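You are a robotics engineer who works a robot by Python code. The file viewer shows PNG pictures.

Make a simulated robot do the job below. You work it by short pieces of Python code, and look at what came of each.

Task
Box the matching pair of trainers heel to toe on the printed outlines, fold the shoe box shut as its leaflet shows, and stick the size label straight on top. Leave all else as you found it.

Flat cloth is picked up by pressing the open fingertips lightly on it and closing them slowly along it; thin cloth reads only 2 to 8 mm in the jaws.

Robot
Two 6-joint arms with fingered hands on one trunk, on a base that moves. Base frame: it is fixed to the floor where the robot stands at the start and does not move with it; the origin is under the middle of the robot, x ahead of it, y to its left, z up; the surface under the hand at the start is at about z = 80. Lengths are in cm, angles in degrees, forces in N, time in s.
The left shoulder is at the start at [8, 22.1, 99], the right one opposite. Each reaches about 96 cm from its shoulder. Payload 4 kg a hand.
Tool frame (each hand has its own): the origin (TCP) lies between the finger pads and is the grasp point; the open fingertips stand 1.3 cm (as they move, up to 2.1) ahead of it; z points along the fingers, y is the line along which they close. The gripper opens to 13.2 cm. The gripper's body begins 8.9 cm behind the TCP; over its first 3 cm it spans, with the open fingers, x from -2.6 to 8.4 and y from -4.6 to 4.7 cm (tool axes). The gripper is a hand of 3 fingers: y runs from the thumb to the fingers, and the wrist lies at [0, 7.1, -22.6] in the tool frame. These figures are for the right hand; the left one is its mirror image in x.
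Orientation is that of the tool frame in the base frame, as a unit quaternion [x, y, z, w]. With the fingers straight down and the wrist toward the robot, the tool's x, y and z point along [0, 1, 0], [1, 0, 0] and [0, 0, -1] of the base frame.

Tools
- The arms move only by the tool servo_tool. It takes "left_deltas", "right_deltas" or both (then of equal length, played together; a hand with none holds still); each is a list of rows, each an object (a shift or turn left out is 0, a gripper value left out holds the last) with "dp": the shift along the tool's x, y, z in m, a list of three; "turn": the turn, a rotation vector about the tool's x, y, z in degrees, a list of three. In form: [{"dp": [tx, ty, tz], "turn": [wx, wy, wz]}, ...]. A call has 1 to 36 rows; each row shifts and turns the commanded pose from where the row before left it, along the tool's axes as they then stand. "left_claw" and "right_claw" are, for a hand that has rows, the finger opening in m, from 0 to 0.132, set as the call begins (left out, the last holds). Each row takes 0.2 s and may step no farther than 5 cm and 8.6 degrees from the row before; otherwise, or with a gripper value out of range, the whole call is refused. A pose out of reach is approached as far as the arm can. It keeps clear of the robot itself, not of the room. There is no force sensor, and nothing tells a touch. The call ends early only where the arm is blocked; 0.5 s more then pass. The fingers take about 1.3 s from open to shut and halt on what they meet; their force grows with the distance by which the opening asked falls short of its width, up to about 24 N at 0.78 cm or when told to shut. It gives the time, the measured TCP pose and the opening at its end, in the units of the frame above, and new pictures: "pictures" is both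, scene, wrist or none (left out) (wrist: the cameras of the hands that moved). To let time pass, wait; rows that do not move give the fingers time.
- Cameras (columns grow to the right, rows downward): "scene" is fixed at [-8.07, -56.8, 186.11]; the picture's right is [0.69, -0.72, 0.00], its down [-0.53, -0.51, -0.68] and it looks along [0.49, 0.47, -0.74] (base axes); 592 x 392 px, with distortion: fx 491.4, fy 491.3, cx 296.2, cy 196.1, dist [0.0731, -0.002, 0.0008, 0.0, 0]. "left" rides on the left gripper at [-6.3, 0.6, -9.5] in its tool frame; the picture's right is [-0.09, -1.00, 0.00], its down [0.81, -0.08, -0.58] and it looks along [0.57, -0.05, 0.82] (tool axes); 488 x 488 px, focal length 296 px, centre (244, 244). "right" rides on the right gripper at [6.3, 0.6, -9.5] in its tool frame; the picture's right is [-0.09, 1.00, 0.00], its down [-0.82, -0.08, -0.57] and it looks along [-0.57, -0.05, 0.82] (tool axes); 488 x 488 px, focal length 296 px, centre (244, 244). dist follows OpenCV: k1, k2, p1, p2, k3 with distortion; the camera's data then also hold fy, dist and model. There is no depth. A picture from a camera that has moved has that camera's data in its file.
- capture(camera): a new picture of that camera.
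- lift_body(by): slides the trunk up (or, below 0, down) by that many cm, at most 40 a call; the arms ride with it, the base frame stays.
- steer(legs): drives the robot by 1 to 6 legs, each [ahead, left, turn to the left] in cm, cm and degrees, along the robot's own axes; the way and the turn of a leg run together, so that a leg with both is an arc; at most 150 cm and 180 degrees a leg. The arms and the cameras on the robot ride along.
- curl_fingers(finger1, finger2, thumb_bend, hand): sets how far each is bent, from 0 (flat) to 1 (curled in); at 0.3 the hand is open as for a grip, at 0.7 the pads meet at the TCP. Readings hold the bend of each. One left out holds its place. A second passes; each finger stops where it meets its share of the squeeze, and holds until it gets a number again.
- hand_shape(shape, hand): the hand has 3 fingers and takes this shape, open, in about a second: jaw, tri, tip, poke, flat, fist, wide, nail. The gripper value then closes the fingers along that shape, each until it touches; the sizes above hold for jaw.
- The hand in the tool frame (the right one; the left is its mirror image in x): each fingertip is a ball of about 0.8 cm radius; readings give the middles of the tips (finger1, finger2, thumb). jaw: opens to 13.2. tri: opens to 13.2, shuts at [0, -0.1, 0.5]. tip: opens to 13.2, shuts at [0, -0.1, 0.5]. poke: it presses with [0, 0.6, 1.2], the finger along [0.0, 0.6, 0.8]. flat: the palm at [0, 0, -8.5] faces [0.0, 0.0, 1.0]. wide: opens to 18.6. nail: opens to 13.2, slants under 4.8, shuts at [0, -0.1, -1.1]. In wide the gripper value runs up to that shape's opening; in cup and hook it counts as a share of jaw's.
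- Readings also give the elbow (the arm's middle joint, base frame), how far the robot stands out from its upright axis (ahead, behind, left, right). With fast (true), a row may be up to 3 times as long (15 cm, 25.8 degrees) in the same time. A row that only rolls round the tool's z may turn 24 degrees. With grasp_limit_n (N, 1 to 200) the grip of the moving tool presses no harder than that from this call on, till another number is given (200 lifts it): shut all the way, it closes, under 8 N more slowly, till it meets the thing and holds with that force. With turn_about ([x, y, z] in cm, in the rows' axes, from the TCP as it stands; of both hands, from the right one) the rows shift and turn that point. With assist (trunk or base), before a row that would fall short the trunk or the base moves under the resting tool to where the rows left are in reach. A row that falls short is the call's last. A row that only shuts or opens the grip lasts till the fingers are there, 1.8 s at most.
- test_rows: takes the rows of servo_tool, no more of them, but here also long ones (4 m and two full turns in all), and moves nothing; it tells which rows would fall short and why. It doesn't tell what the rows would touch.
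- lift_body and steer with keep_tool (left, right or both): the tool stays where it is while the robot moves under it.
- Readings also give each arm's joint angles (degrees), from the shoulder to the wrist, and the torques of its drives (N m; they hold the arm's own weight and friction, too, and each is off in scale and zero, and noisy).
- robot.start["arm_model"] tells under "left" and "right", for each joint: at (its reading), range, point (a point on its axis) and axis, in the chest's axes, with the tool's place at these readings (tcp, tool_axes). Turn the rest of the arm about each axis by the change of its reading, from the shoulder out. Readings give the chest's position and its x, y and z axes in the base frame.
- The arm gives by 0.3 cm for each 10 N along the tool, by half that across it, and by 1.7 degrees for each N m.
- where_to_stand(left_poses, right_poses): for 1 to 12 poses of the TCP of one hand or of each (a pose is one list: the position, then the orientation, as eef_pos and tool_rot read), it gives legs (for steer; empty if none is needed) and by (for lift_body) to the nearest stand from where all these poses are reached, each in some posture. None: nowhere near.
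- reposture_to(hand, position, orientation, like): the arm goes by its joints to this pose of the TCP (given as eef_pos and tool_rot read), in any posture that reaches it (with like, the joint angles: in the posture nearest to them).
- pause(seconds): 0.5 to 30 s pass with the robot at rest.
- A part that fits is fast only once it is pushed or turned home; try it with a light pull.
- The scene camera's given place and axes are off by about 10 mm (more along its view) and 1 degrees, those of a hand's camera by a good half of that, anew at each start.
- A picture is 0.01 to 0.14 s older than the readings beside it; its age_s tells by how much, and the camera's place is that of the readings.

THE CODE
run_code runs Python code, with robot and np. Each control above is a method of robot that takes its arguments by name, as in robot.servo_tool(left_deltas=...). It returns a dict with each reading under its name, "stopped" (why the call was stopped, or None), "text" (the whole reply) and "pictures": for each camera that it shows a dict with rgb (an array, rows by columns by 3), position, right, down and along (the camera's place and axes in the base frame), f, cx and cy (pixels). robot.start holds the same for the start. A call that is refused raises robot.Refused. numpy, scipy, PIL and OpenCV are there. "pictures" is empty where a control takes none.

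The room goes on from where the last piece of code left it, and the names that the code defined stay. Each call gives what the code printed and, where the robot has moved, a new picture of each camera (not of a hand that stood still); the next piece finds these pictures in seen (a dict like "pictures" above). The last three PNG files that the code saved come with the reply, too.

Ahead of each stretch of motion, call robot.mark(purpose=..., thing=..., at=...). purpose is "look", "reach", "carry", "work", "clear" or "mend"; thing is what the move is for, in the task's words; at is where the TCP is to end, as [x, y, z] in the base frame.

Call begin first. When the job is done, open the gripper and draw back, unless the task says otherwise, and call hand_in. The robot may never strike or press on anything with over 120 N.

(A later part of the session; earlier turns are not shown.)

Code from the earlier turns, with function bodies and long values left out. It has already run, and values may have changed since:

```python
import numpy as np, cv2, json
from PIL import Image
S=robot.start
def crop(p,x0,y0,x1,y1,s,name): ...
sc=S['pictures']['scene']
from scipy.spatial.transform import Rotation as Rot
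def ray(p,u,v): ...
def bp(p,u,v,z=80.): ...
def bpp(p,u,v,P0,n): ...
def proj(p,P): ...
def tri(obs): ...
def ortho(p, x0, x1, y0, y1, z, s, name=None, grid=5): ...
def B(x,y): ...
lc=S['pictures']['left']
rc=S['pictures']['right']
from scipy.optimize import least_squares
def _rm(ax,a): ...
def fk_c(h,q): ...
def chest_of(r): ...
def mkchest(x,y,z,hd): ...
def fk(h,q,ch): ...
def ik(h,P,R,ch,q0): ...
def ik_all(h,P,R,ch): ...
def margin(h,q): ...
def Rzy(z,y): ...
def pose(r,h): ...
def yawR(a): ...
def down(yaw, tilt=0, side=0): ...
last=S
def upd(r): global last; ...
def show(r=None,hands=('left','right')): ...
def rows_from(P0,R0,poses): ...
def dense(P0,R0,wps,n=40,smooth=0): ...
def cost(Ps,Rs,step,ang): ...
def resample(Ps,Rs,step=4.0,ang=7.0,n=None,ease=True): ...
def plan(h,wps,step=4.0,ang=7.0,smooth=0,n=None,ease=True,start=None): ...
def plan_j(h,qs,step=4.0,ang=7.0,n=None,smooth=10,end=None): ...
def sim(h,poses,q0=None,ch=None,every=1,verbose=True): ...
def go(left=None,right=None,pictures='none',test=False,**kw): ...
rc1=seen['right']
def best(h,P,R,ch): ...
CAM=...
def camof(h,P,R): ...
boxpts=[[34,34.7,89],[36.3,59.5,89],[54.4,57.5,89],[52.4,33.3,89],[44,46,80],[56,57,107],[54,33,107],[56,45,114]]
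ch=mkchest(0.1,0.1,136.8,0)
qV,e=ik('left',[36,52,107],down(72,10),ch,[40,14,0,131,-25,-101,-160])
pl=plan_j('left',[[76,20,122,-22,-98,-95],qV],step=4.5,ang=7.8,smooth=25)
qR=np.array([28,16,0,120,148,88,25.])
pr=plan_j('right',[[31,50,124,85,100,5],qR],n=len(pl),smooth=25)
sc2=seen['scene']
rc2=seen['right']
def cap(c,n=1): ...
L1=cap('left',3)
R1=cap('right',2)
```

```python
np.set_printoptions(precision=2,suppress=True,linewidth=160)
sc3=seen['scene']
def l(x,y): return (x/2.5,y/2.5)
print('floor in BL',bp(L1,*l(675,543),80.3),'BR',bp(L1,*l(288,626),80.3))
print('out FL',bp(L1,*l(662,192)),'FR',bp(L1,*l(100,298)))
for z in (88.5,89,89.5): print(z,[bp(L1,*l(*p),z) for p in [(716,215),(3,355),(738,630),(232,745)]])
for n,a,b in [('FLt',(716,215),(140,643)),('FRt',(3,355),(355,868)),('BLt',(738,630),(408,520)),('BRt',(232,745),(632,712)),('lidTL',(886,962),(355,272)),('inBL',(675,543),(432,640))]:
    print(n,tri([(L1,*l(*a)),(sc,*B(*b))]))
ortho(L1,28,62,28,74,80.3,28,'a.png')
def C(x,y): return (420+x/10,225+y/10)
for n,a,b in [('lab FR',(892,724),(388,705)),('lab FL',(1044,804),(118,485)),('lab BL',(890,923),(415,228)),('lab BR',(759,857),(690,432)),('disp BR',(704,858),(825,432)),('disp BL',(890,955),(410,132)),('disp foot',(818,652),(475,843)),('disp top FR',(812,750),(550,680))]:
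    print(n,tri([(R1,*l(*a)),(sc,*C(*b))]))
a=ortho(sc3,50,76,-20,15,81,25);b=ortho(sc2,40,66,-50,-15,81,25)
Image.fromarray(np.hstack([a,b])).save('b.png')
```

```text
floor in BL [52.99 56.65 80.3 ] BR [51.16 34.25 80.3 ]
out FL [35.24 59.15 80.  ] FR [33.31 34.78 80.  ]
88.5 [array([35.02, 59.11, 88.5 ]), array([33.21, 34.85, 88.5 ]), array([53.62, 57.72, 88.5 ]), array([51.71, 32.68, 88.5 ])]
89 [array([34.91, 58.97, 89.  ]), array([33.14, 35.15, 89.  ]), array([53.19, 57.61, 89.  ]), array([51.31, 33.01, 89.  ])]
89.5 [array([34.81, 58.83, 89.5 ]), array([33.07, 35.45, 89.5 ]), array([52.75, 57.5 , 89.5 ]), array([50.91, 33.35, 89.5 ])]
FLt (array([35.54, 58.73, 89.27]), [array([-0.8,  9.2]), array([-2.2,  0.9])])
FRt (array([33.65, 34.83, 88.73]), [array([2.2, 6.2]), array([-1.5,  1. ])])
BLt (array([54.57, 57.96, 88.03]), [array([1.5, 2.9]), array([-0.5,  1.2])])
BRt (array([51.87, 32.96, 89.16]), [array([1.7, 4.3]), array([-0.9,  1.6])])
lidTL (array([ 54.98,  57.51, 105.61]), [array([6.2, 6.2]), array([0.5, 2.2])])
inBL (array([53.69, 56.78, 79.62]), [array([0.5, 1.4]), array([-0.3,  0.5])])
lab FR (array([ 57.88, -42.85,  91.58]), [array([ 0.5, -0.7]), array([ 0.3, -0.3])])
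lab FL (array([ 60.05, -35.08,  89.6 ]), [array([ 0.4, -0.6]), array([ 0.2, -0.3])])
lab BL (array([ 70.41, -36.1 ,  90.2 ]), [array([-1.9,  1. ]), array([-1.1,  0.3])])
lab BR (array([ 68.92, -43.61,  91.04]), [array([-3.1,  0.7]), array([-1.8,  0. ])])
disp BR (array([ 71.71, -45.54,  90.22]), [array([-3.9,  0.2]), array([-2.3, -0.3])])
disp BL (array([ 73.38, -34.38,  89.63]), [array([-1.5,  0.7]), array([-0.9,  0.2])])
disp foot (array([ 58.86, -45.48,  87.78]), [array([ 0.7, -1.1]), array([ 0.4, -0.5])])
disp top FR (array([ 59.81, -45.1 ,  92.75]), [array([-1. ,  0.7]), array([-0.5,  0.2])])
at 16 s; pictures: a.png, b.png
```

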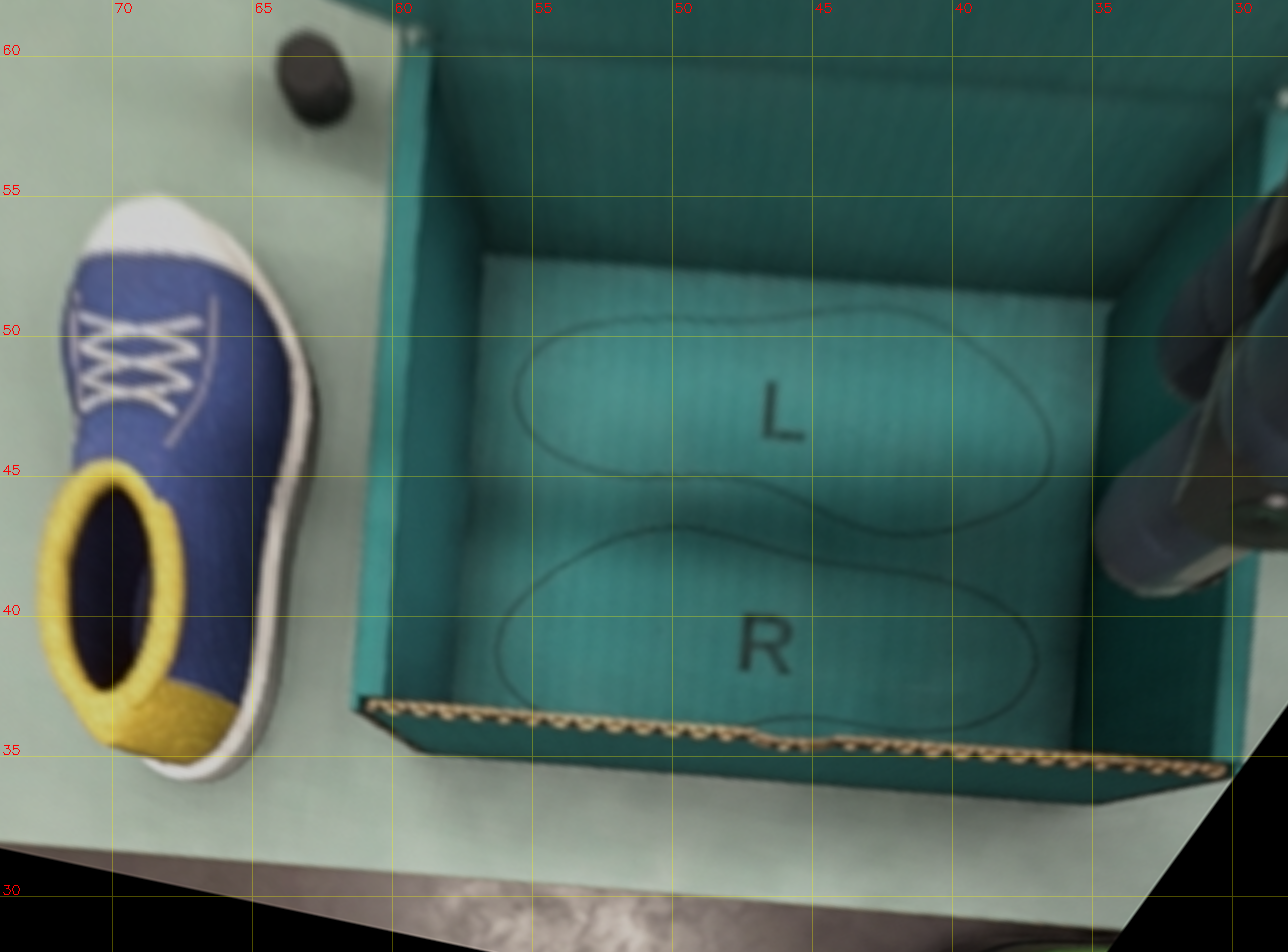

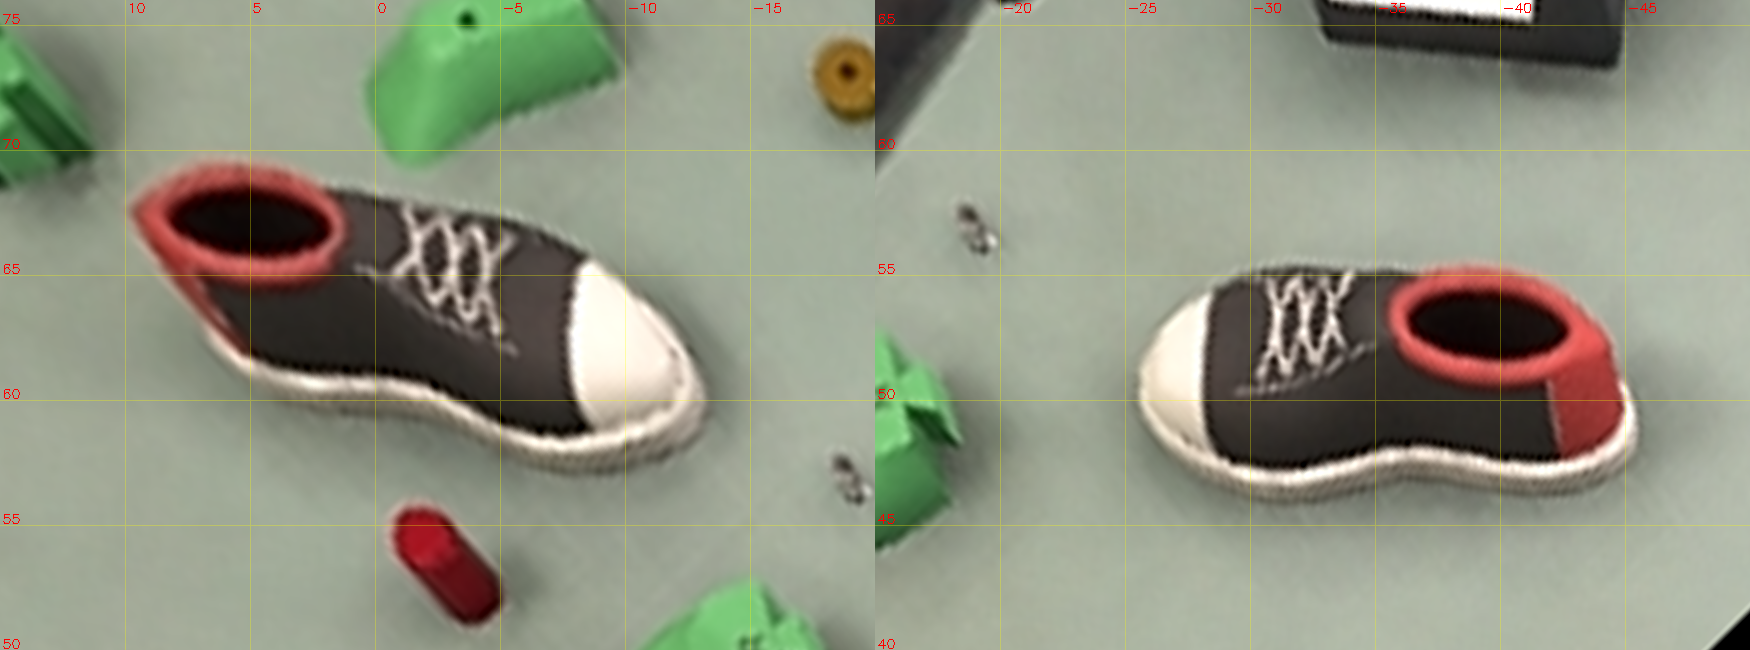

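```python
np.set_printoptions(precision=1,suppress=True,linewidth=160)
pl=plan('left',[([38,32,98],down(48,10)),([43,12,96],down(15,10)),([60,2,96],down(-8,8))],step=4.3,smooth=6)
sim('left',pl,every=2)
t=go(left=pl,test=True);print(t)
if t.startswith('every row'):
    robot.mark(purpose='reach',thing='left trainer',at=[60,2,96])
    r=go(left=pl,left_claw=0.09);show()
    L2=cap('left',3);crop(L2,0,0,488,488,2.5,'a.png')
    ortho(L2,50,74,-18,12,81,30,'b.png');print(last['left_fingertips'],last['left_bend'])
```

```text
0 [ 36.1  49.9 106.1] [  35.6    7.5  140.4  -26.2 -102.  -162.8] err 0.00 dq 3 elb [ 15.1  27.2 100.1] wr [ 32.5  39.6 127.1]
2 [ 36.9  42.5 102.7] [  24.6   -3.   144.9  -27.2  -97.2 -158.8] err 0.00 dq 6 elb [ 9.8 22.9 99.2] wr [ 31.6  32.9 123.7]
4 [37.7 35.  99.5] [  10.7  -11.6  145.8  -30.1  -92.  -152.2] err 0.00 dq 7 elb [ 4.3 21.5 99.3] wr [ 31.   26.5 120.5]
6 [39.2 27.2 97.5] [  -4.9  -14.6  144.4  -32.8  -89.7 -147.1] err 0.00 dq 8 elb [ 2.3 22.7 99.6] wr [ 30.9  20.2 118.5]
8 [41.2 19.3 96.7] [ -18.4  -12.5  141.   -33.1  -88.9 -146.1] err 0.00 dq 6 elb [ 3.9 23.6 99.4] wr [ 31.5  14.3 117.7]
10 [44.6 12.  96.1] [ -26.3   -6.2  134.1  -29.9  -86.5 -149.1] err 0.00 dq 4 elb [ 7.8 22.3 99.1] wr [ 34.1   9.3 117.1]
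12 [51.2  7.2 96. ] [ -25.7    4.2  122.6  -22.2  -82.4 -156.5] err 0.00 dq 6 elb [14.  19.3 99.7] wr [ 40.7   6.4 117.2]
14 [58.2  3.  96. ] [ -24.4   14.9  108.6  -14.3  -77.3 -164.1] err 0.00 dq 7 elb [ 20.2  16.7 101.6] wr [ 48.1   4.  117.3]
15 [60.  2. 96.] [ -24.1   17.7  104.7  -12.3  -75.9 -166. ] err 0.00 dq 4 elb [ 21.7  16.  102.2] wr [ 50.    3.4 117.4]
every row is in reach
left fingertips at the last pose, as now bent (base frame): [[53.2, 4.2, 94.7], [52.9, 1.9, 94.7], [67.6, 1.1, 96.9]]
left P [60.27, 2.14, 95.99] z [0.14, -0.02, -0.99] y [-0.98, 0.13, -0.14] w 8.98 q [ -23.7   17.3  105.3  -12.2  -75.8 -166. ]
right P [48.21, -53.31, 104.18] z [0.09, -0.26, -0.96] y [-0.38, 0.88, -0.28] w 13.19 q [ 28.5  15.7 120.9 148.3  87.9  24.6]
base [-0.36, 0.14, -0.1] chest [0.45, -0.09, 136.85] t 20.0
[[-1.13, 5.32, 0.5], [1.2, 5.28, 0.47], [0.03, -5.42, 0.47]] [0.43, 0.43, 0.43]
at 20 s; pictures: scene, left, a.png, b.png
```

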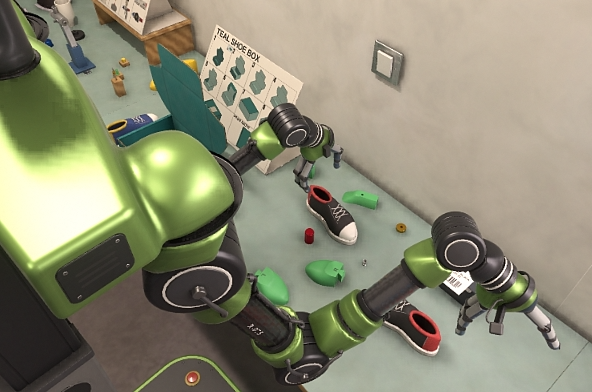

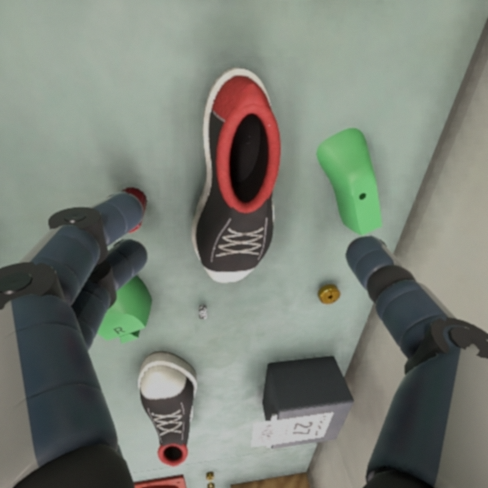

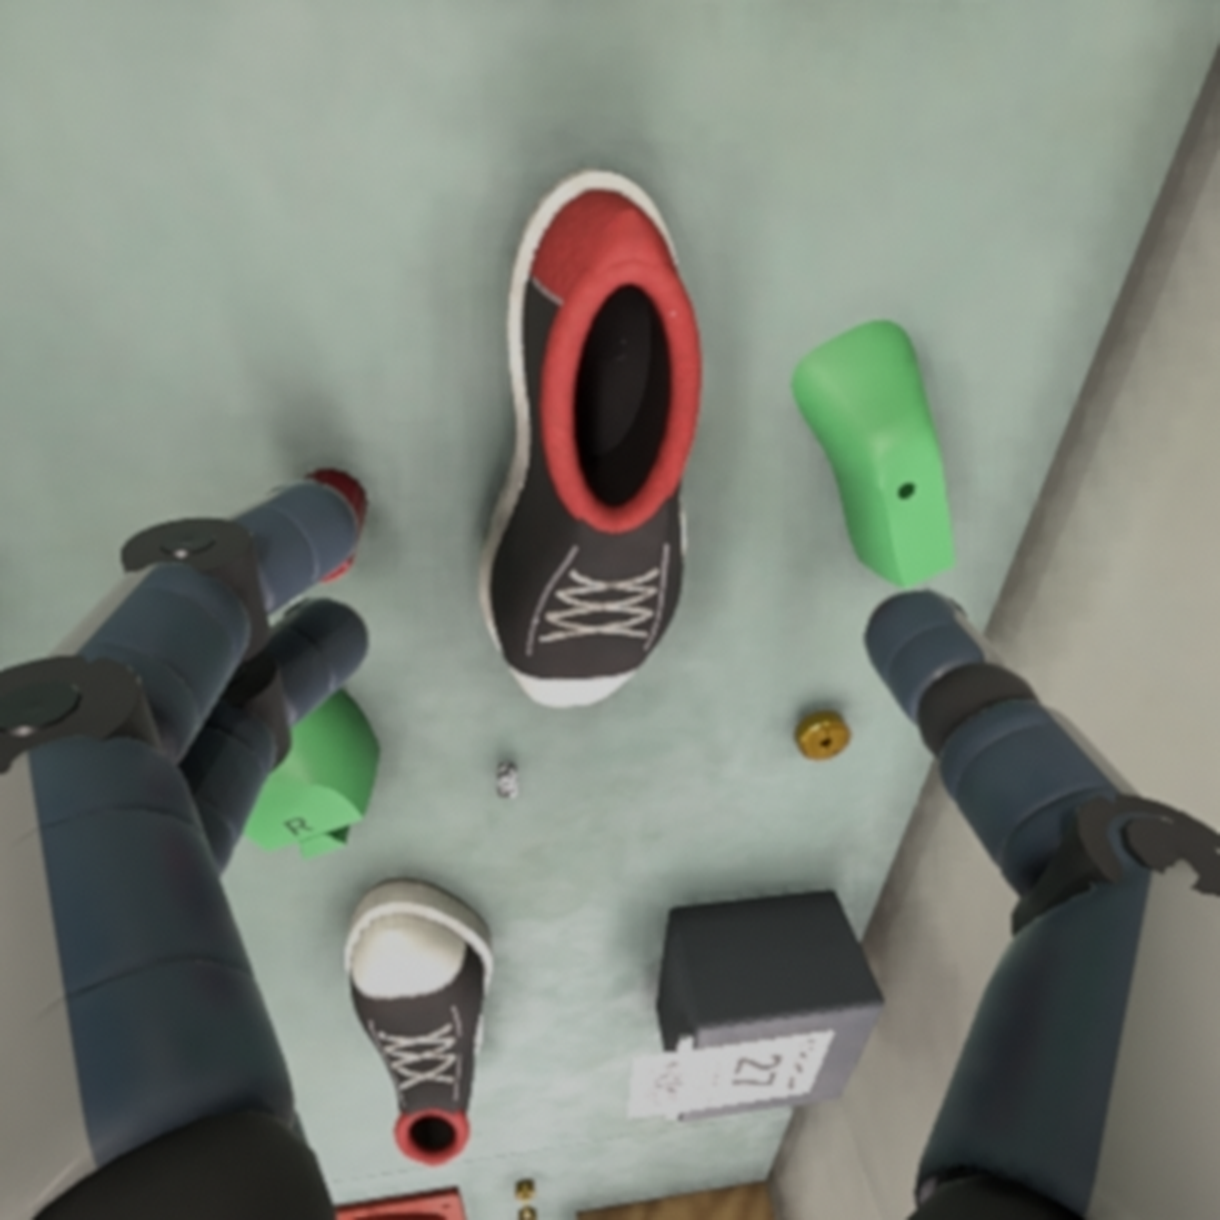

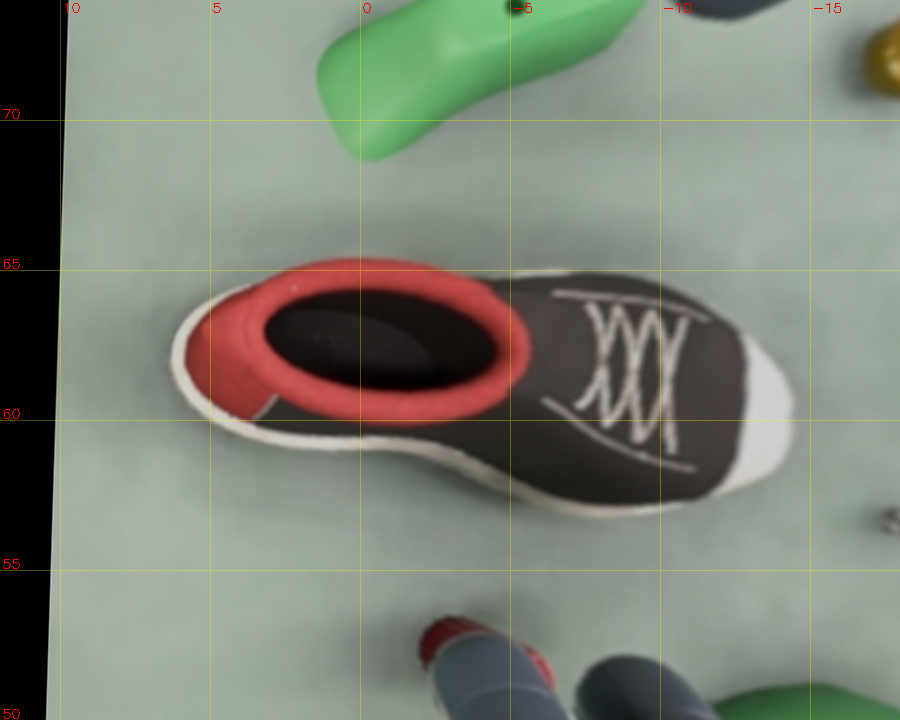

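```python
np.set_printoptions(precision=2,suppress=True,linewidth=160)
def draw(p,pts,name=None,s=2.5,lines=(),circ=(),box=None,gam=1):
    im=p['rgb']
    if gam!=1: im=(255*(im/255.)**gam).astype(np.uint8)
    x0,y0,x1,y1=box or (0,0,im.shape[1],im.shape[0])
    im=np.array(Image.fromarray(im).crop((x0,y0,x1,y1)).resize((int((x1-x0)*s),int((y1-y0)*s)),Image.LANCZOS))
    T=lambda uv:(np.array(uv)-[x0,y0])*s
    for P in pts:
        u,v=T(proj(p,P)[0]);cv2.circle(im,(int(u),int(v)),3,(255,0,0),-1)
    for Ln in lines:
        Ln=np.array(Ln,float);Ln=np.vstack([np.linspace(a,b,12) for a,b in zip(Ln[:-1],Ln[1:])])
        ok=(Ln-p['position'])@p['along']>1
        if ok.sum()>1: cv2.polylines(im,[T(proj(p,Ln[ok])).astype(np.int32)],False,(255,255,0),1,cv2.LINE_AA)
    for P,rr in circ:
        u,v=T(proj(p,P)[0]);d=(np.array(P)-p['position'])@p['along'];cv2.circle(im,(int(u),int(v)),int(rr*p['f']/d*s),(255,0,255),1,cv2.LINE_AA)
    if name: Image.fromarray(im).save(name)
    return im
def tips(r,h):
    P,R=pose(r,h);return np.array(r[h+'_fingertips'])@R.T+P
rA=last
draw(L2,tips(last,'left'),'a.png',circ=[(t,0.8) for t in tips(last,'left')],box=(40,140,460,340),s=4)
draw(R1,tips(last,'right'),'b.png',circ=[(t,0.8) for t in tips(last,'right')],box=(0,140,488,340),s=3.5)
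crop(sc3,290,170,420,280,10,'c.png')
```

```text
at 20 s; pictures: a.png, b.png, c.png
```

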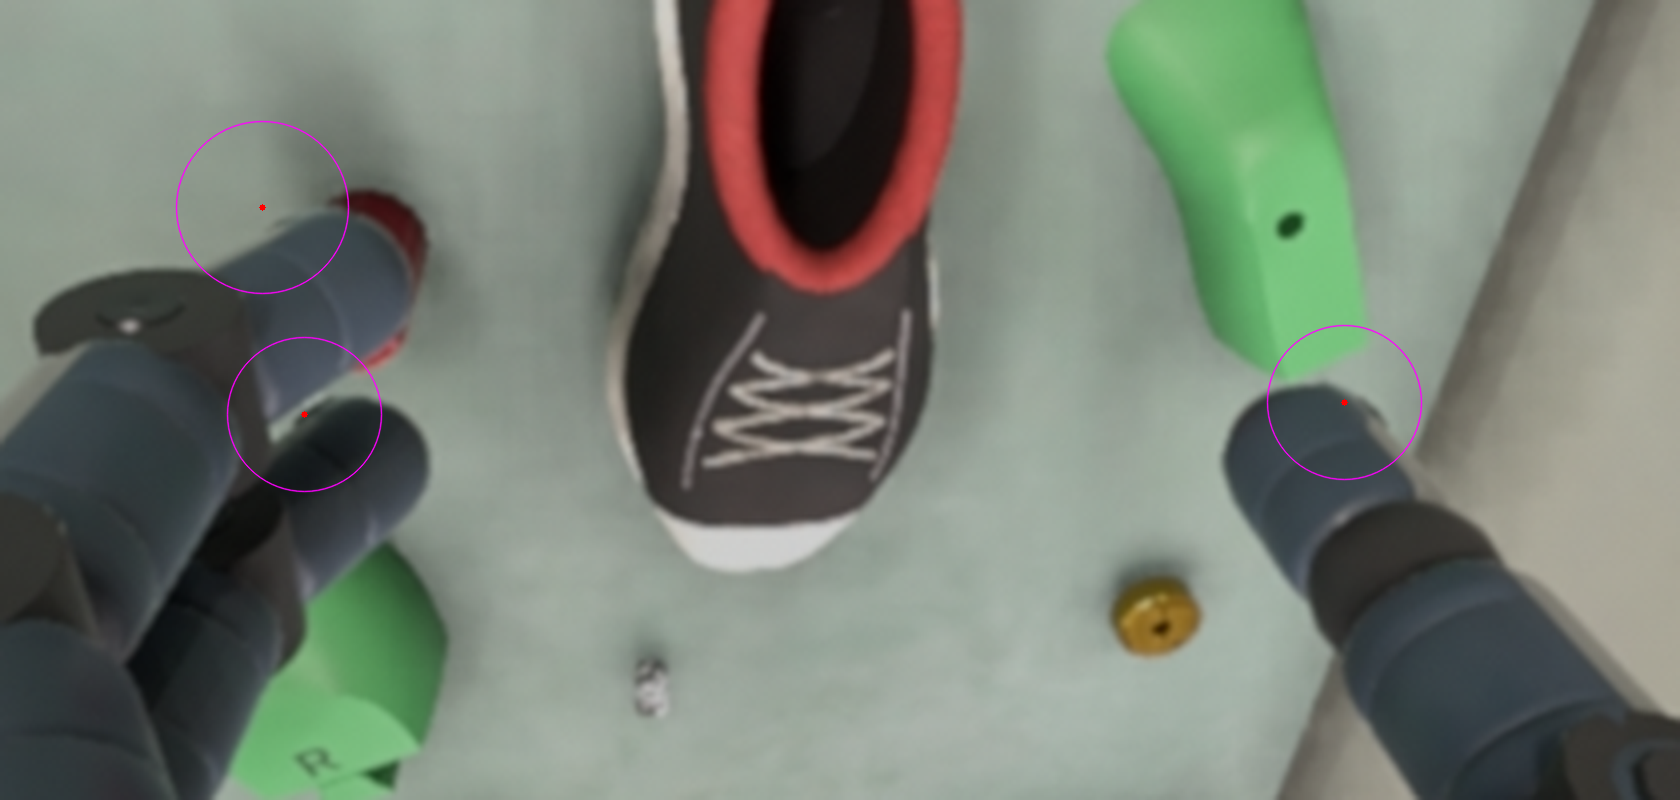

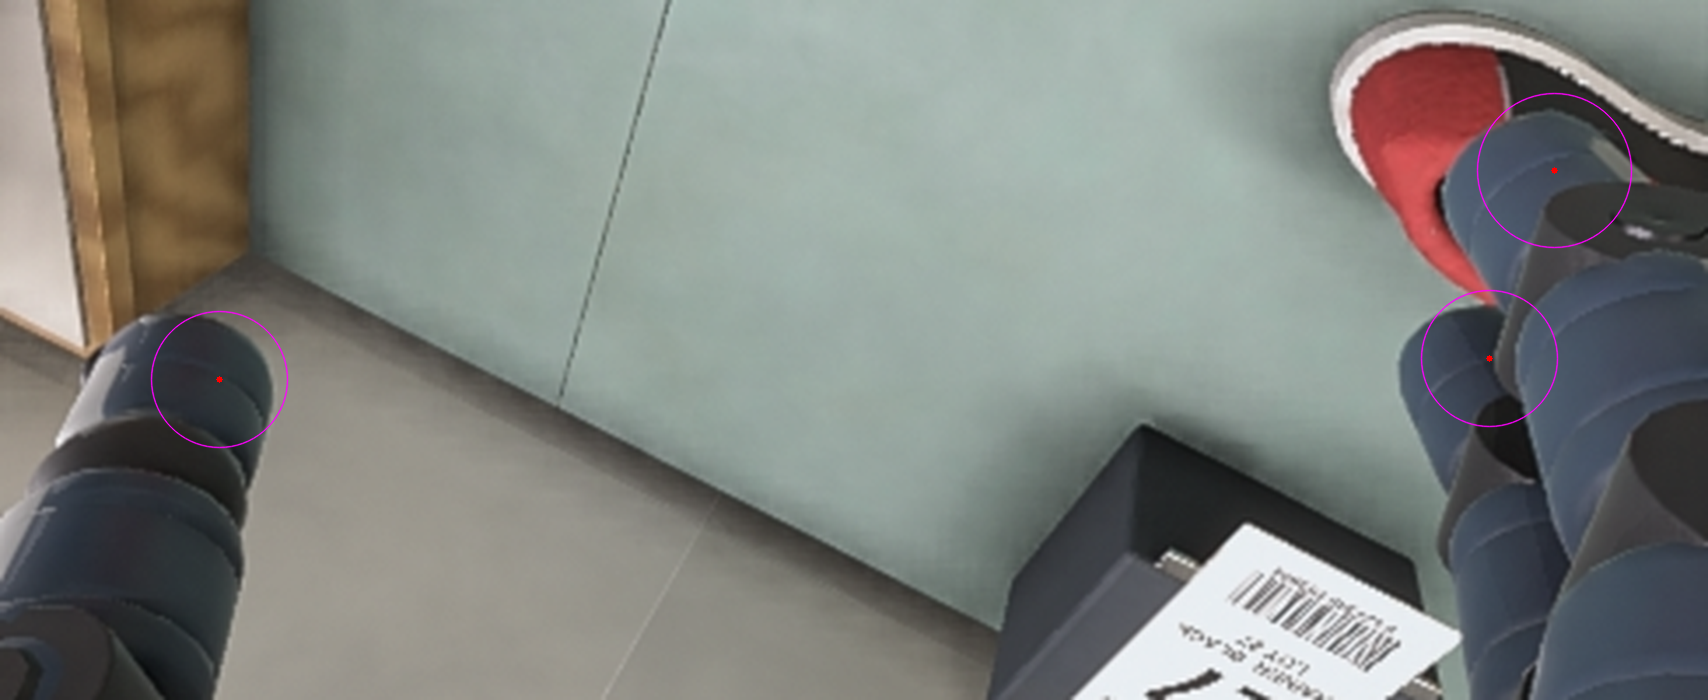

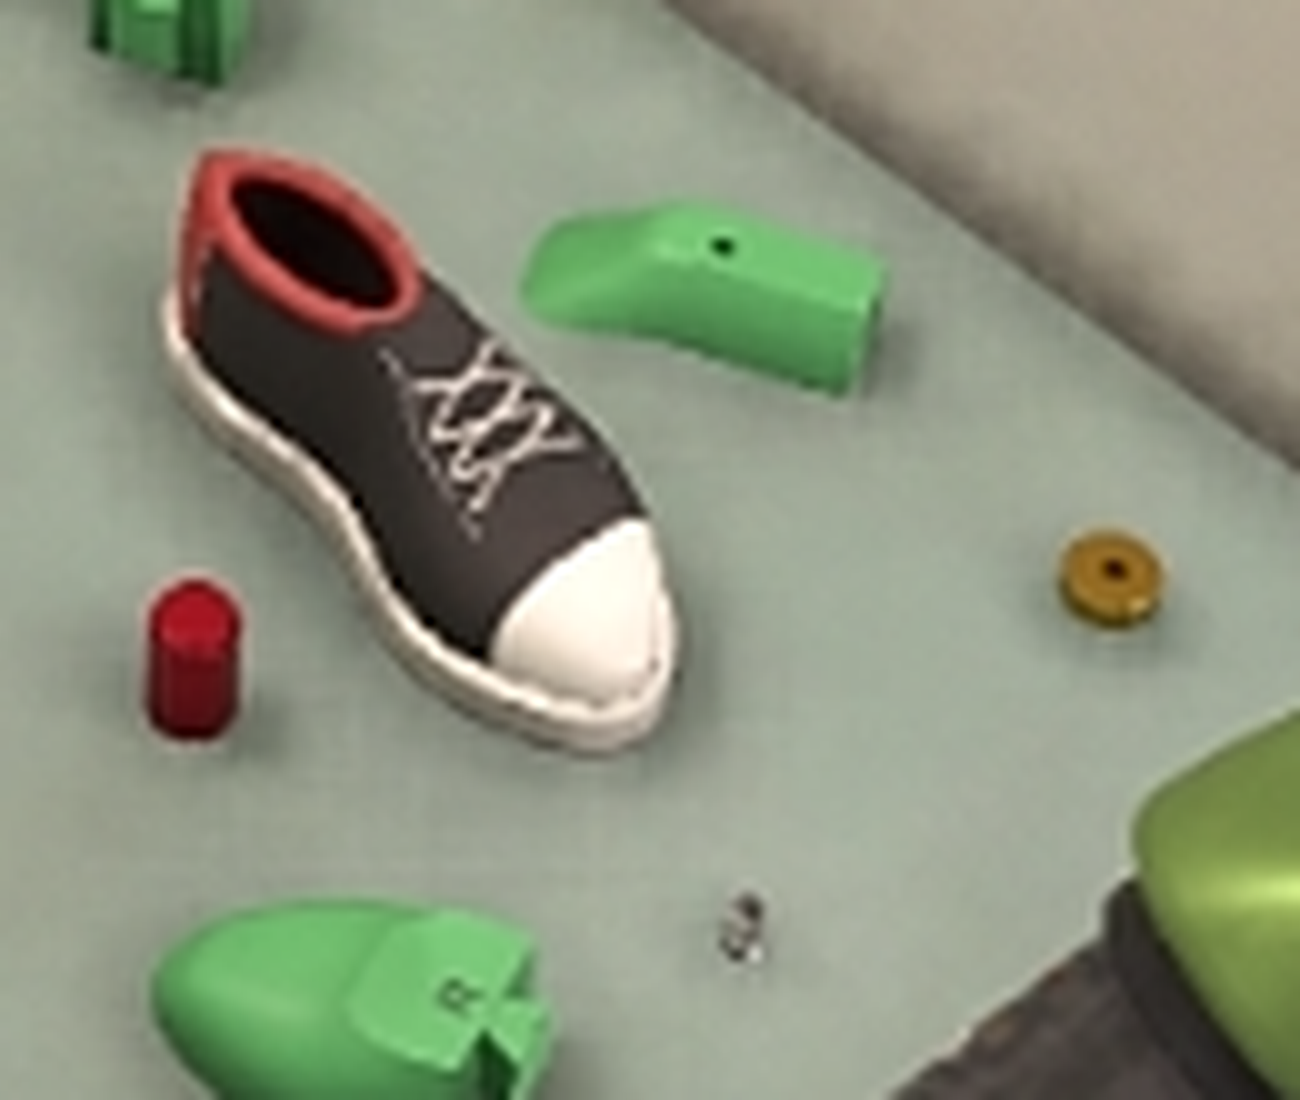

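```python
def orthon(c):
    U,_,Vt=np.linalg.svd(np.stack([c['right'],c['down'],c['along']],1));return U@Vt
NOM={'left':(np.array([-6.3,0.6,-9.5]),orthon(CAM['left'])),'right':(np.array([6.3,0.6,-9.5]),orthon(CAM['right']))}
CAL={k:np.zeros(6) for k in ('left','right','scene')}   # shift (cm) and turn (deg) in the camera's own axes
def fix(p,cam,cal=None,extra=None):
    c=(CAL[cam] if cal is None else cal)
    R=orthon(p);q=dict(p);q['position']=np.array(p['position'])+R@c[:3];R=R@Rot.from_rotvec(c[3:],degrees=True).as_matrix()
    if extra is not None:
        q['position']=q['position']+extra[:3];R=Rot.from_rotvec(extra[3:],degrees=True).as_matrix()@R
    q['right'],q['down'],q['along']=R.T;return q
def toolcam(h): return dict(position=NOM[h][0],right=NOM[h][1][:,0],down=NOM[h][1][:,1],along=NOM[h][1][:,2],f=296.3,cx=244.,cy=244.)
PICS={'sc':('scene',sc),'L1':('left',L1),'L2':('left',L2),'R1':('right',R1),'rc2':('right',rc2),'rc1':('right',rc1)}
def D(x,y): return (290+x/10,170+y/10)
OBS={
 'hole':[('L2',*l(906,490)),('sc',*D(723,245))],
 'brass':[('L2',*l(826,742)),('sc',*D(1114,568))],
 'Rlet':[('L2',*l(298,826)),('sc',*D(458,995))],
 'labFL':[('L2',*l(633,1059)),('R1',*l(1044,804)),('sc',*C(118,485))],
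 'labFR':[('L2',*l(628,1117)),('R1',*l(892,724)),('sc',*C(388,705))],
 'labBL':[('L2',*l(835,1031)),('R1',*l(890,923)),('sc',*C(415,228))],
 'labBR':[('L2',*l(812,1098)),('R1',*l(759,857)),('sc',*C(690,432))],
 'dBL':[('L2',*l(884,1000)),('R1',*l(890,955)),('sc',*C(410,132))],
 'dBR':[('L2',*l(840,1097)),('R1',*l(704,858)),('sc',*C(825,432))],
 'dfFR':[('R1',*l(818,652)),('sc',*C(475,843))],
 'dfFL':[('L2',*l(670,910)),('sc',*C(78,520)),('R1',*l(1009,750))],
 'FLt':[('L1',*l(716,215)),('sc',*B(140,643))],
 'FRt':[('L1',*l(3,355)),('sc',*B(355,868))],
 'BLt':[('L1',*l(738,630)),('sc',*B(408,520))],
 'BRt':[('L1',*l(232,745)),('sc',*B(632,712))],
 'inBL':[('L1',*l(675,543)),('sc',*B(432,640))],
 'FRb':[('L1',*l(100,298)),('sc',*B(385,975))],
 'Llet':[('L1',*l(482,524)),('sc',*B(474,748))],
 'collarA':[('L2',*l(622,395)),('sc',*D(315,240))],
}
ZK={'dfFR':80.,'dfFL':80.,'inBL':80.35,'FRb':80.,'Llet':80.35}
TIPS=[('left',[-1.2,5.3,0.48],40+350/4,140+275/4),('left',[1.2,5.3,0.48],40+365/4,140+460/4),('left',[0,-5.4,0.45],40+1297/4,140+455/4),
      ('left',[-1.2,7.42,0.46],*l(170,520)),('left',[1.2,7.42,0.46],*l(205,635)),('left',[0,-7.55,0.45],*l(1035,660)),
      ('right',[1.2,7.4,0.5],1530/3.5,140+190/3.5),('right',[-1.2,7.4,0.5],1465/3.5,140+370/3.5),('right',[0,-7.53,0.42],195/3.5,140+385/3.5)]
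def BA(verbose=True,tipsig=3.):
    names=list(OBS);pk=[k for k in PICS if PICS[k][0]!='scene']
    X0=[tri([(fix(PICS[k][1],PICS[k][0]),u,v) for k,u,v in OBS[n]])[0] if len(OBS[n])>1 else bp(PICS[OBS[n][0][0]][1],*OBS[n][0][1:]) for n in names]
    x0=np.r_[CAL['left'],CAL['right'],CAL['scene'],0.,np.zeros(6*len(pk)),np.ravel(X0)]
    def f(x,rep=False):
        cal=dict(left=x[:6],right=x[6:12],scene=x[12:18]);dz=x[18];ex=dict(zip(pk,x[19:19+6*len(pk)].reshape(-1,6)));X=x[19+6*len(pk):].reshape(-1,3)
        cams={k:fix(p,c,cal[c],ex.get(k)) for k,(c,p) in PICS.items()}
        res=[x[:3]/0.6,x[3:6]/0.6,x[6:9]/0.6,x[9:12]/0.6,x[12:15]/1.2,x[15:18]/1.,[dz/0.4]]+[np.r_[e[:3]/0.1,e[3:]/0.2] for e in ex.values()]
        for n,P in zip(names,X):
            rr=[proj(cams[k],P)[0]-[u,v] for k,u,v in OBS[n]];res+=[r_/1.0 for r_ in rr]
            if n in ZK: res.append([(P[2]-ZK[n]-dz)/0.1])
            if rep: print(n,P,np.round(rr,1).tolist())
        for h,P,u,v in TIPS:
            r_=proj(fix(toolcam(h),h,cal[h]),P)[0]-[u,v];res.append(r_/tipsig)
            if rep: print(h,P,r_)
        return np.concatenate(res) if not rep else (cal,dz,ex,dict(zip(names,X)))
    r=least_squares(f,x0,loss='soft_l1',f_scale=1.5)
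    import io,contextlib
    with contextlib.redirect_stdout(None if False else (io.StringIO() if not verbose else __import__('sys').stdout)):
        cal,dz,ex,X=f(r.x,True)
    CAL.update(cal);print({k:np.round(v,2).tolist() for k,v in cal.items()},'dz',dz);return X,ex
X,EX=BA()
```

```text
hole [72.84 -2.96 82.71] [[0.0, 0.0], [-0.0, 0.0]]
brass [ 72.23 -17.45  81.33] [[0.1, 0.0], [-0.1, 0.1]]
Rlet [ 47.61 -15.35  84.09] [[-0.0, -0.0], [0.0, -0.0]]
labFL [ 61.12 -33.49  87.54] [[0.2, -0.0], [0.3, -0.1], [0.6, 0.2]]
labFR [ 60.59 -40.91  87.49] [[-0.3, -0.1], [-0.2, -0.0], [-0.1, -0.5]]
labBL [ 72.59 -34.09  87.58] [[0.0, 0.1], [-0.0, -0.1], [-0.1, -0.1]]
labBR [ 71.99 -41.86  87.78] [[-0.9, -0.4], [-0.4, 0.4], [0.1, -0.5]]
dBL [ 75.42 -32.37  87.19] [[0.6, 0.3], [0.5, -0.6], [0.2, 0.2]]
dBR [ 74.46 -44.02  87.31] [[0.1, 0.1], [-0.0, -0.1], [-0.1, 0.0]]
dfFR [ 63.74 -43.22  80.26] [[-0.3, -0.0], [-0.5, -0.1]]
dfFL [ 64.59 -31.65  80.25] [[-0.2, -0.1], [0.3, 0.5], [0.1, 0.4]]
FLt [33.43 59.13 88.97] [[-0.0, 0.1], [-0.4, 0.2]]
FRt [31.74 34.74 89.1 ] [[0.0, 0.1], [-0.2, 0.1]]
BLt [51.63 57.71 89.26] [[-0.1, -0.1], [0.2, -0.4]]
BRt [49.62 33.31 89.78] [[0.1, 0.4], [-0.5, 1.0]]
inBL [51.18 56.73 80.61] [[-0.1, -0.5], [0.9, -1.0]]
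FRb [31.73 34.54 80.28] [[0.2, -0.1], [0.2, 0.7]]
Llet [46.71 46.55 80.6 ] [[-0.1, -0.1], [0.1, -0.6]]
collarA [61.68  2.97 86.74] [[0.1, 0.1], [-0.4, 0.2]]
left [-1.2, 5.3, 0.48] [-4.6   1.88]
left [1.2, 5.3, 0.48] [-1.28  2.25]
left [0, -5.4, 0.45] [3.16 1.12]
left [-1.2, 7.42, 0.46] [ 1.75 -1.61]
left [1.2, 7.42, 0.46] [ 0.22 -0.13]
left [0, -7.55, 0.45] [-0.49 -5.44]
right [1.2, 7.4, 0.5] [-0.94 -0.68]
right [-1.2, 7.4, 0.5] [1.04 1.05]
right [0, -7.53, 0.42] [ 0.22 -0.29]
{'left': [-0.15, -0.4, -1.31, 0.93, -0.11, -0.26], 'right': [0.17, -0.21, -0.07, 0.09, 0.21, -0.3], 'scene': [-0.35, 0.47, -0.07, 0.12, -0.6, -1.28]} dz 0.2537505033478458
at 20 s; pictures: none, as the robot has not moved
```

```python
L2c=fix(L2,'left');scc=fix(sc3,'scene')
a=ortho(L2c,52,72,-16,12,81.5,30);b=ortho(L2c,52,72,-16,12,86.7,30)
c=ortho(scc,52,72,-16,12,81.5,30);d=ortho(scc,52,72,-16,12,86.7,30)
Image.fromarray(np.vstack([np.hstack([a,b]),np.hstack([c,d])])).save('a.png')
```

```text
at 20 s; pictures: a.png
```

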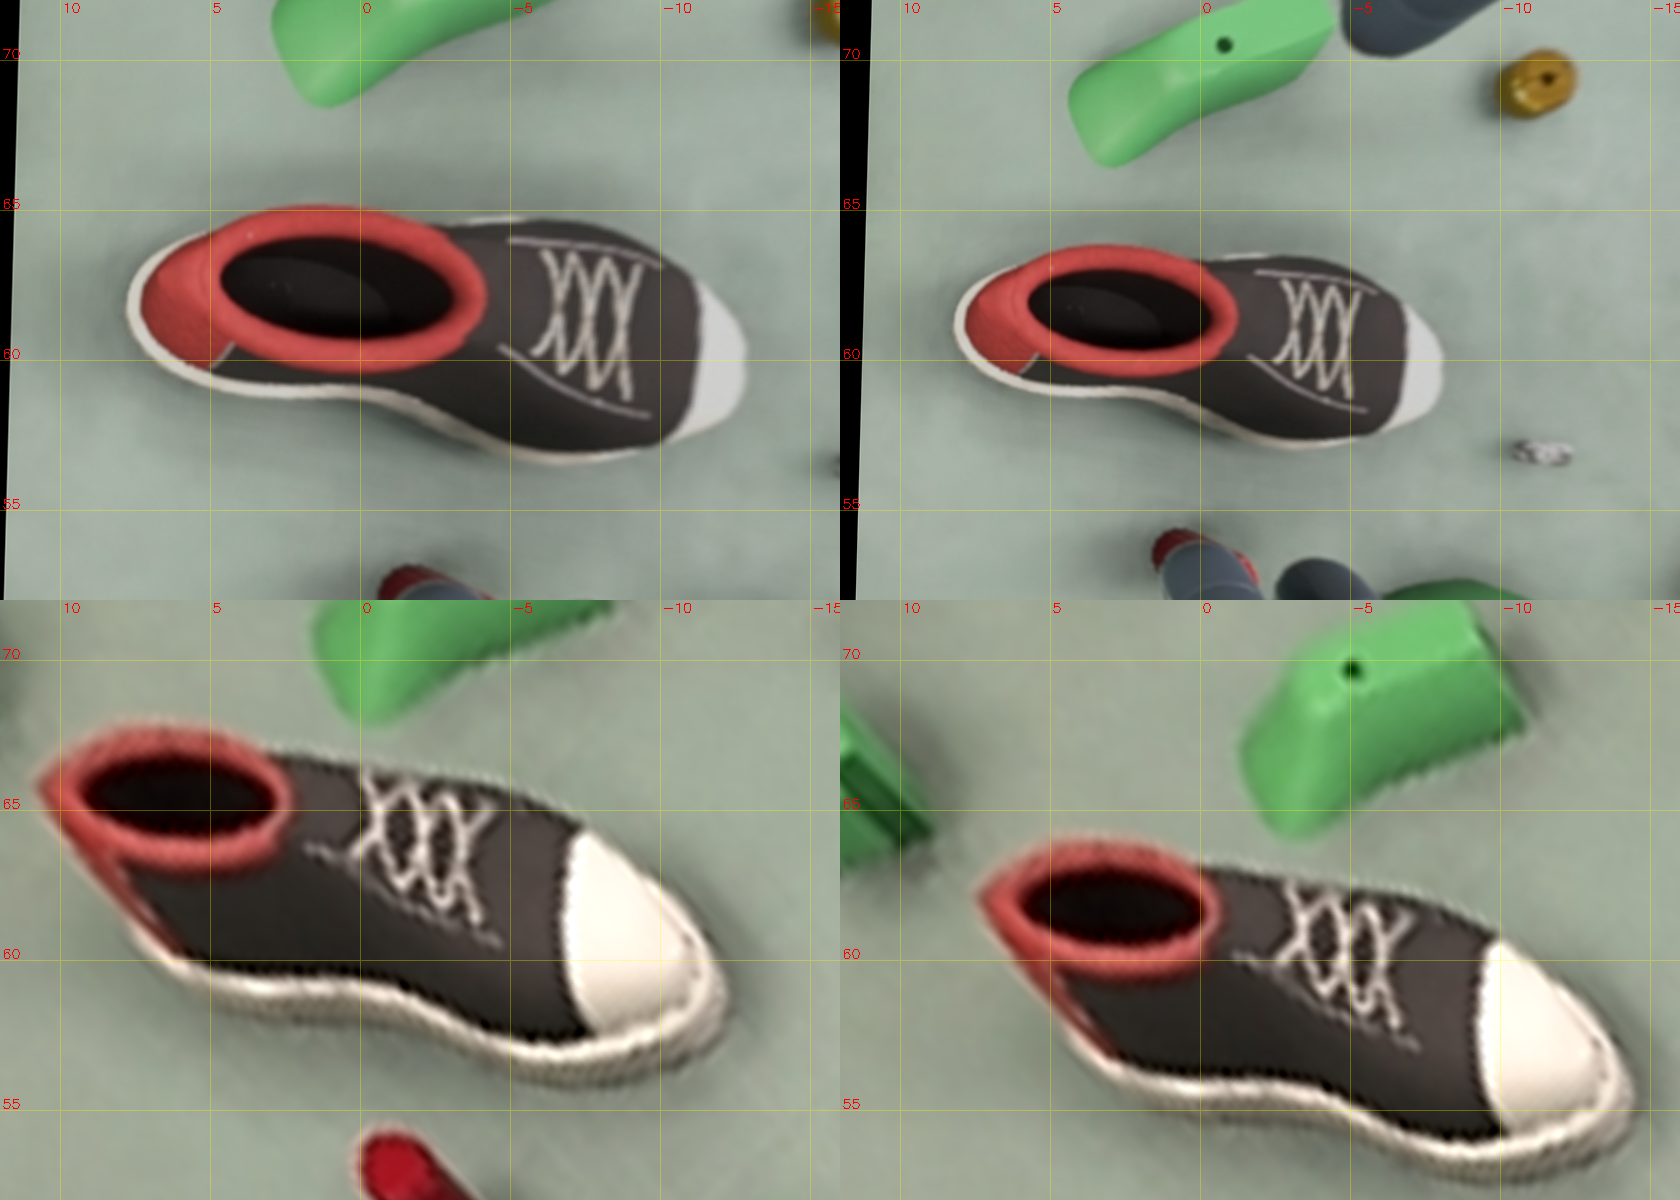

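```python
tc=fix(toolcam('left'),'left')
for n,(u,v) in dict(d13=(108,543),m13=(50,705),d9=(182,548),m9=(25,712)).items():
    print(n,[bpp(tc,*l(u,v),[x,0,0],[1,0,0]) for x in (-2.0,-2.3)])
for n,(u,v) in dict(tm13=(1140,830),tm9=(1170,840)).items(): print(n,[bpp(tc,*l(u,v),[x,0,0],[1,0,0]) for x in (-0.9,-1.2)])
def planeview(p,O,ex,ey,a0,a1,b0,b1,s,grid=1):
    W=int((a1-a0)*s);H=int((b1-b0)*s);A,Bb=np.meshgrid(a0+(np.arange(W)+.5)/s,b1-(np.arange(H)+.5)/s)
    P=np.array(O,float)+A.reshape(-1,1)*np.array(ex)+Bb.reshape(-1,1)*np.array(ey)
    uv=proj(p,P);uv[(P-p['position'])@p['along']<0.5]=-99;uv=uv.reshape(H,W,2).astype(np.float32)
    im=np.ascontiguousarray(cv2.remap(p['rgb'],uv[...,0]-.5,uv[...,1]-.5,cv2.INTER_CUBIC))
    if grid:
        ov=im.copy()
        for a in np.arange(np.ceil(a0/grid)*grid,a1,grid):
            c=int((a-a0)*s);cv2.line(ov,(c,0),(c,H),(255,255,0),1)
            for I in (im,ov): cv2.putText(I,'%g'%a,(c+2,12),0,0.42,(255,60,60),1)
        for b in np.arange(np.ceil(b0/grid)*grid,b1,grid):
            c=int((b1-b)*s);cv2.line(ov,(0,c),(W,c),(255,255,0),1)
            for I in (im,ov): cv2.putText(I,'%g'%b,(2,c-2),0,0.42,(255,60,60),1)
        im=cv2.addWeighted(im,0.75,ov,0.25,0)
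    return im
ims=[]
for P_ in (L1,L2):
    t=dict(tc);t['rgb']=P_['rgb'];ims.append(planeview(t,[-1.2,0,0],[0,1,0],[0,0,-1],-10,10,-3,10,45))
Image.fromarray(np.vstack(ims)).save('a.png')
crop(seen['scene'],240,90,360,200,9,'b.png')
```

```text
d13 [array([-2.  ,  7.01, -1.8 ]), array([-2.3 ,  6.66, -2.28])]
m13 [array([-2.  ,  5.88, -4.87]), array([-2.3 ,  5.6 , -5.18])]
d9 [array([-2.  ,  6.07, -1.78]), array([-2.3 ,  5.78, -2.26])]
m9 [array([-2.  ,  6.04, -4.99]), array([-2.3 ,  5.75, -5.29])]
tm13 [array([-0.9 , -6.04, -4.53]), array([-1.2 , -5.72, -4.8 ])]
tm9 [array([-0.9 , -6.33, -4.66]), array([-1.2 , -6.  , -4.92])]
at 20 s; pictures: a.png, b.png
```

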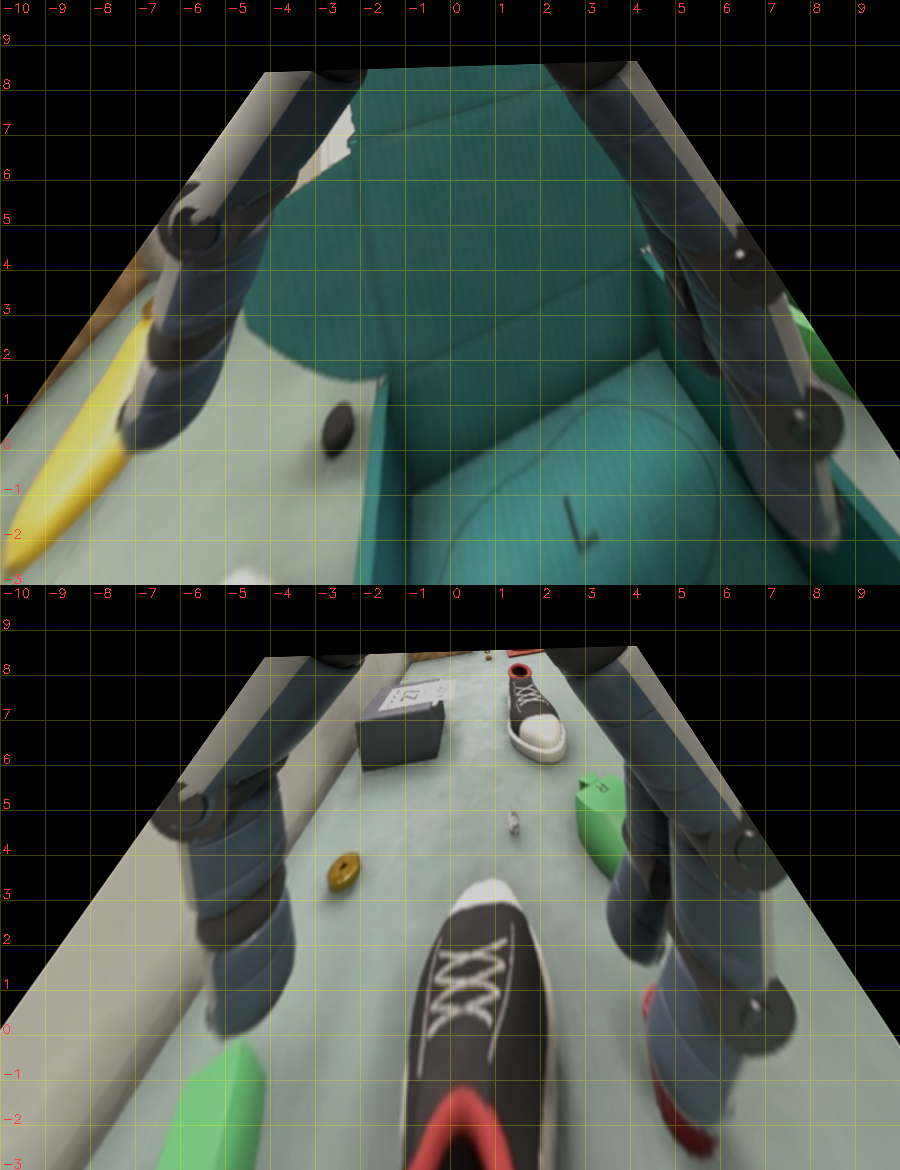

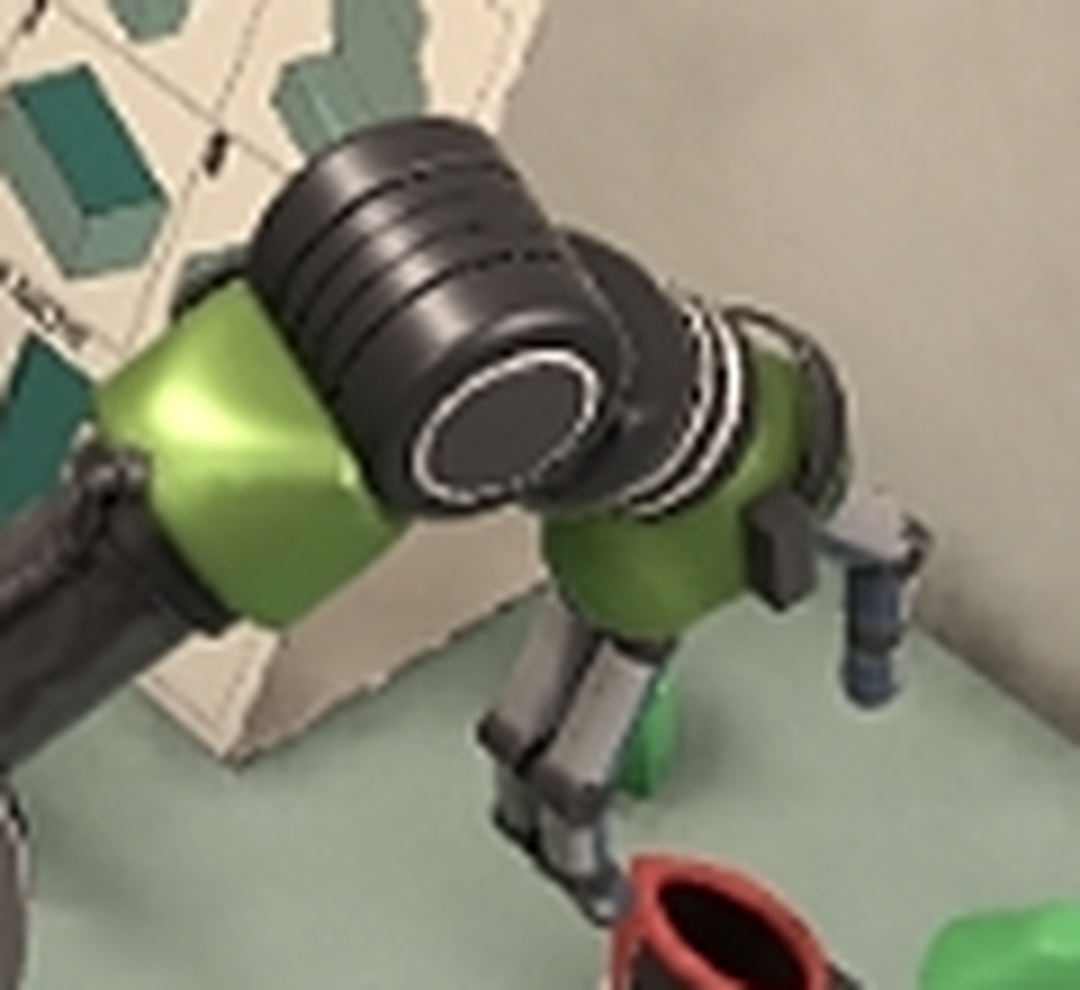

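```python
np.set_printoptions(precision=2,suppress=True,linewidth=160)
RA=down(-6.4,5);GA=np.array([61.55,1.4,84.4]);PA=GA-RA@np.array([0,-2.5,0.5]);print(PA)
robot.mark(purpose='reach',thing='left trainer',at=PA.tolist())
r=upd(robot.curl_fingers(finger1=0.57,finger2=0.57,thumb_bend=0.34,hand='left'));print(r['left_fingertips'],r['left_bend'])
pl=plan('left',[(PA+[0,0,6],RA),(PA,RA)],step=3,smooth=2)
sim('left',pl,every=3)
r=go(left=pl);show(hands=['left']);print(r['left_fingertips'],r['left_bend'])
L3=cap('left',2);crop(L3,0,0,488,488,2.5,'a.png');rL3=last
```

```text
[59.03  1.68 84.68]
[[-1.28, 3.1, 0.62], [1.19, 3.14, 0.67], [0.06, -6.76, 0.45]] [0.56, 0.56, 0.34]
0 [59.96  2.13 94.67] [ -23.94   16.79  103.66  -12.51  -74.54 -165.17] err 0.00 dq 2 elb [ 21.41  16.19 102.07] wr [ 50.11   3.43 116.13]
3 [59.03  1.68 86.12] [ -24.82   13.42   94.14  -14.28  -64.75 -160.53] err 0.00 dq 4 elb [ 19.44  16.86 101.28] wr [ 50.07   2.68 107.98]
4 [59.03  1.68 84.68] [ -24.82   13.03   92.23  -14.57  -62.53 -159.89] err 0.00 dq 2 elb [ 19.22  16.96 101.2 ] wr [ 50.07   2.68 106.54]
left P [59.05, 1.58, 84.92] z [0.08, -0.01, -1.0] y [-0.99, 0.12, -0.08] w 8.53 q [ -24.9   13.1   92.7  -14.4  -63.1 -160.4]
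base [-0.36, 0.14, -0.1] chest [0.43, -0.08, 136.85] t 22.5
[[-1.28, 3.1, 0.62], [1.19, 3.14, 0.67], [0.06, -6.76, 0.45]] [0.56, 0.56, 0.34]
at 22 s; pictures: scene, left, a.png
```

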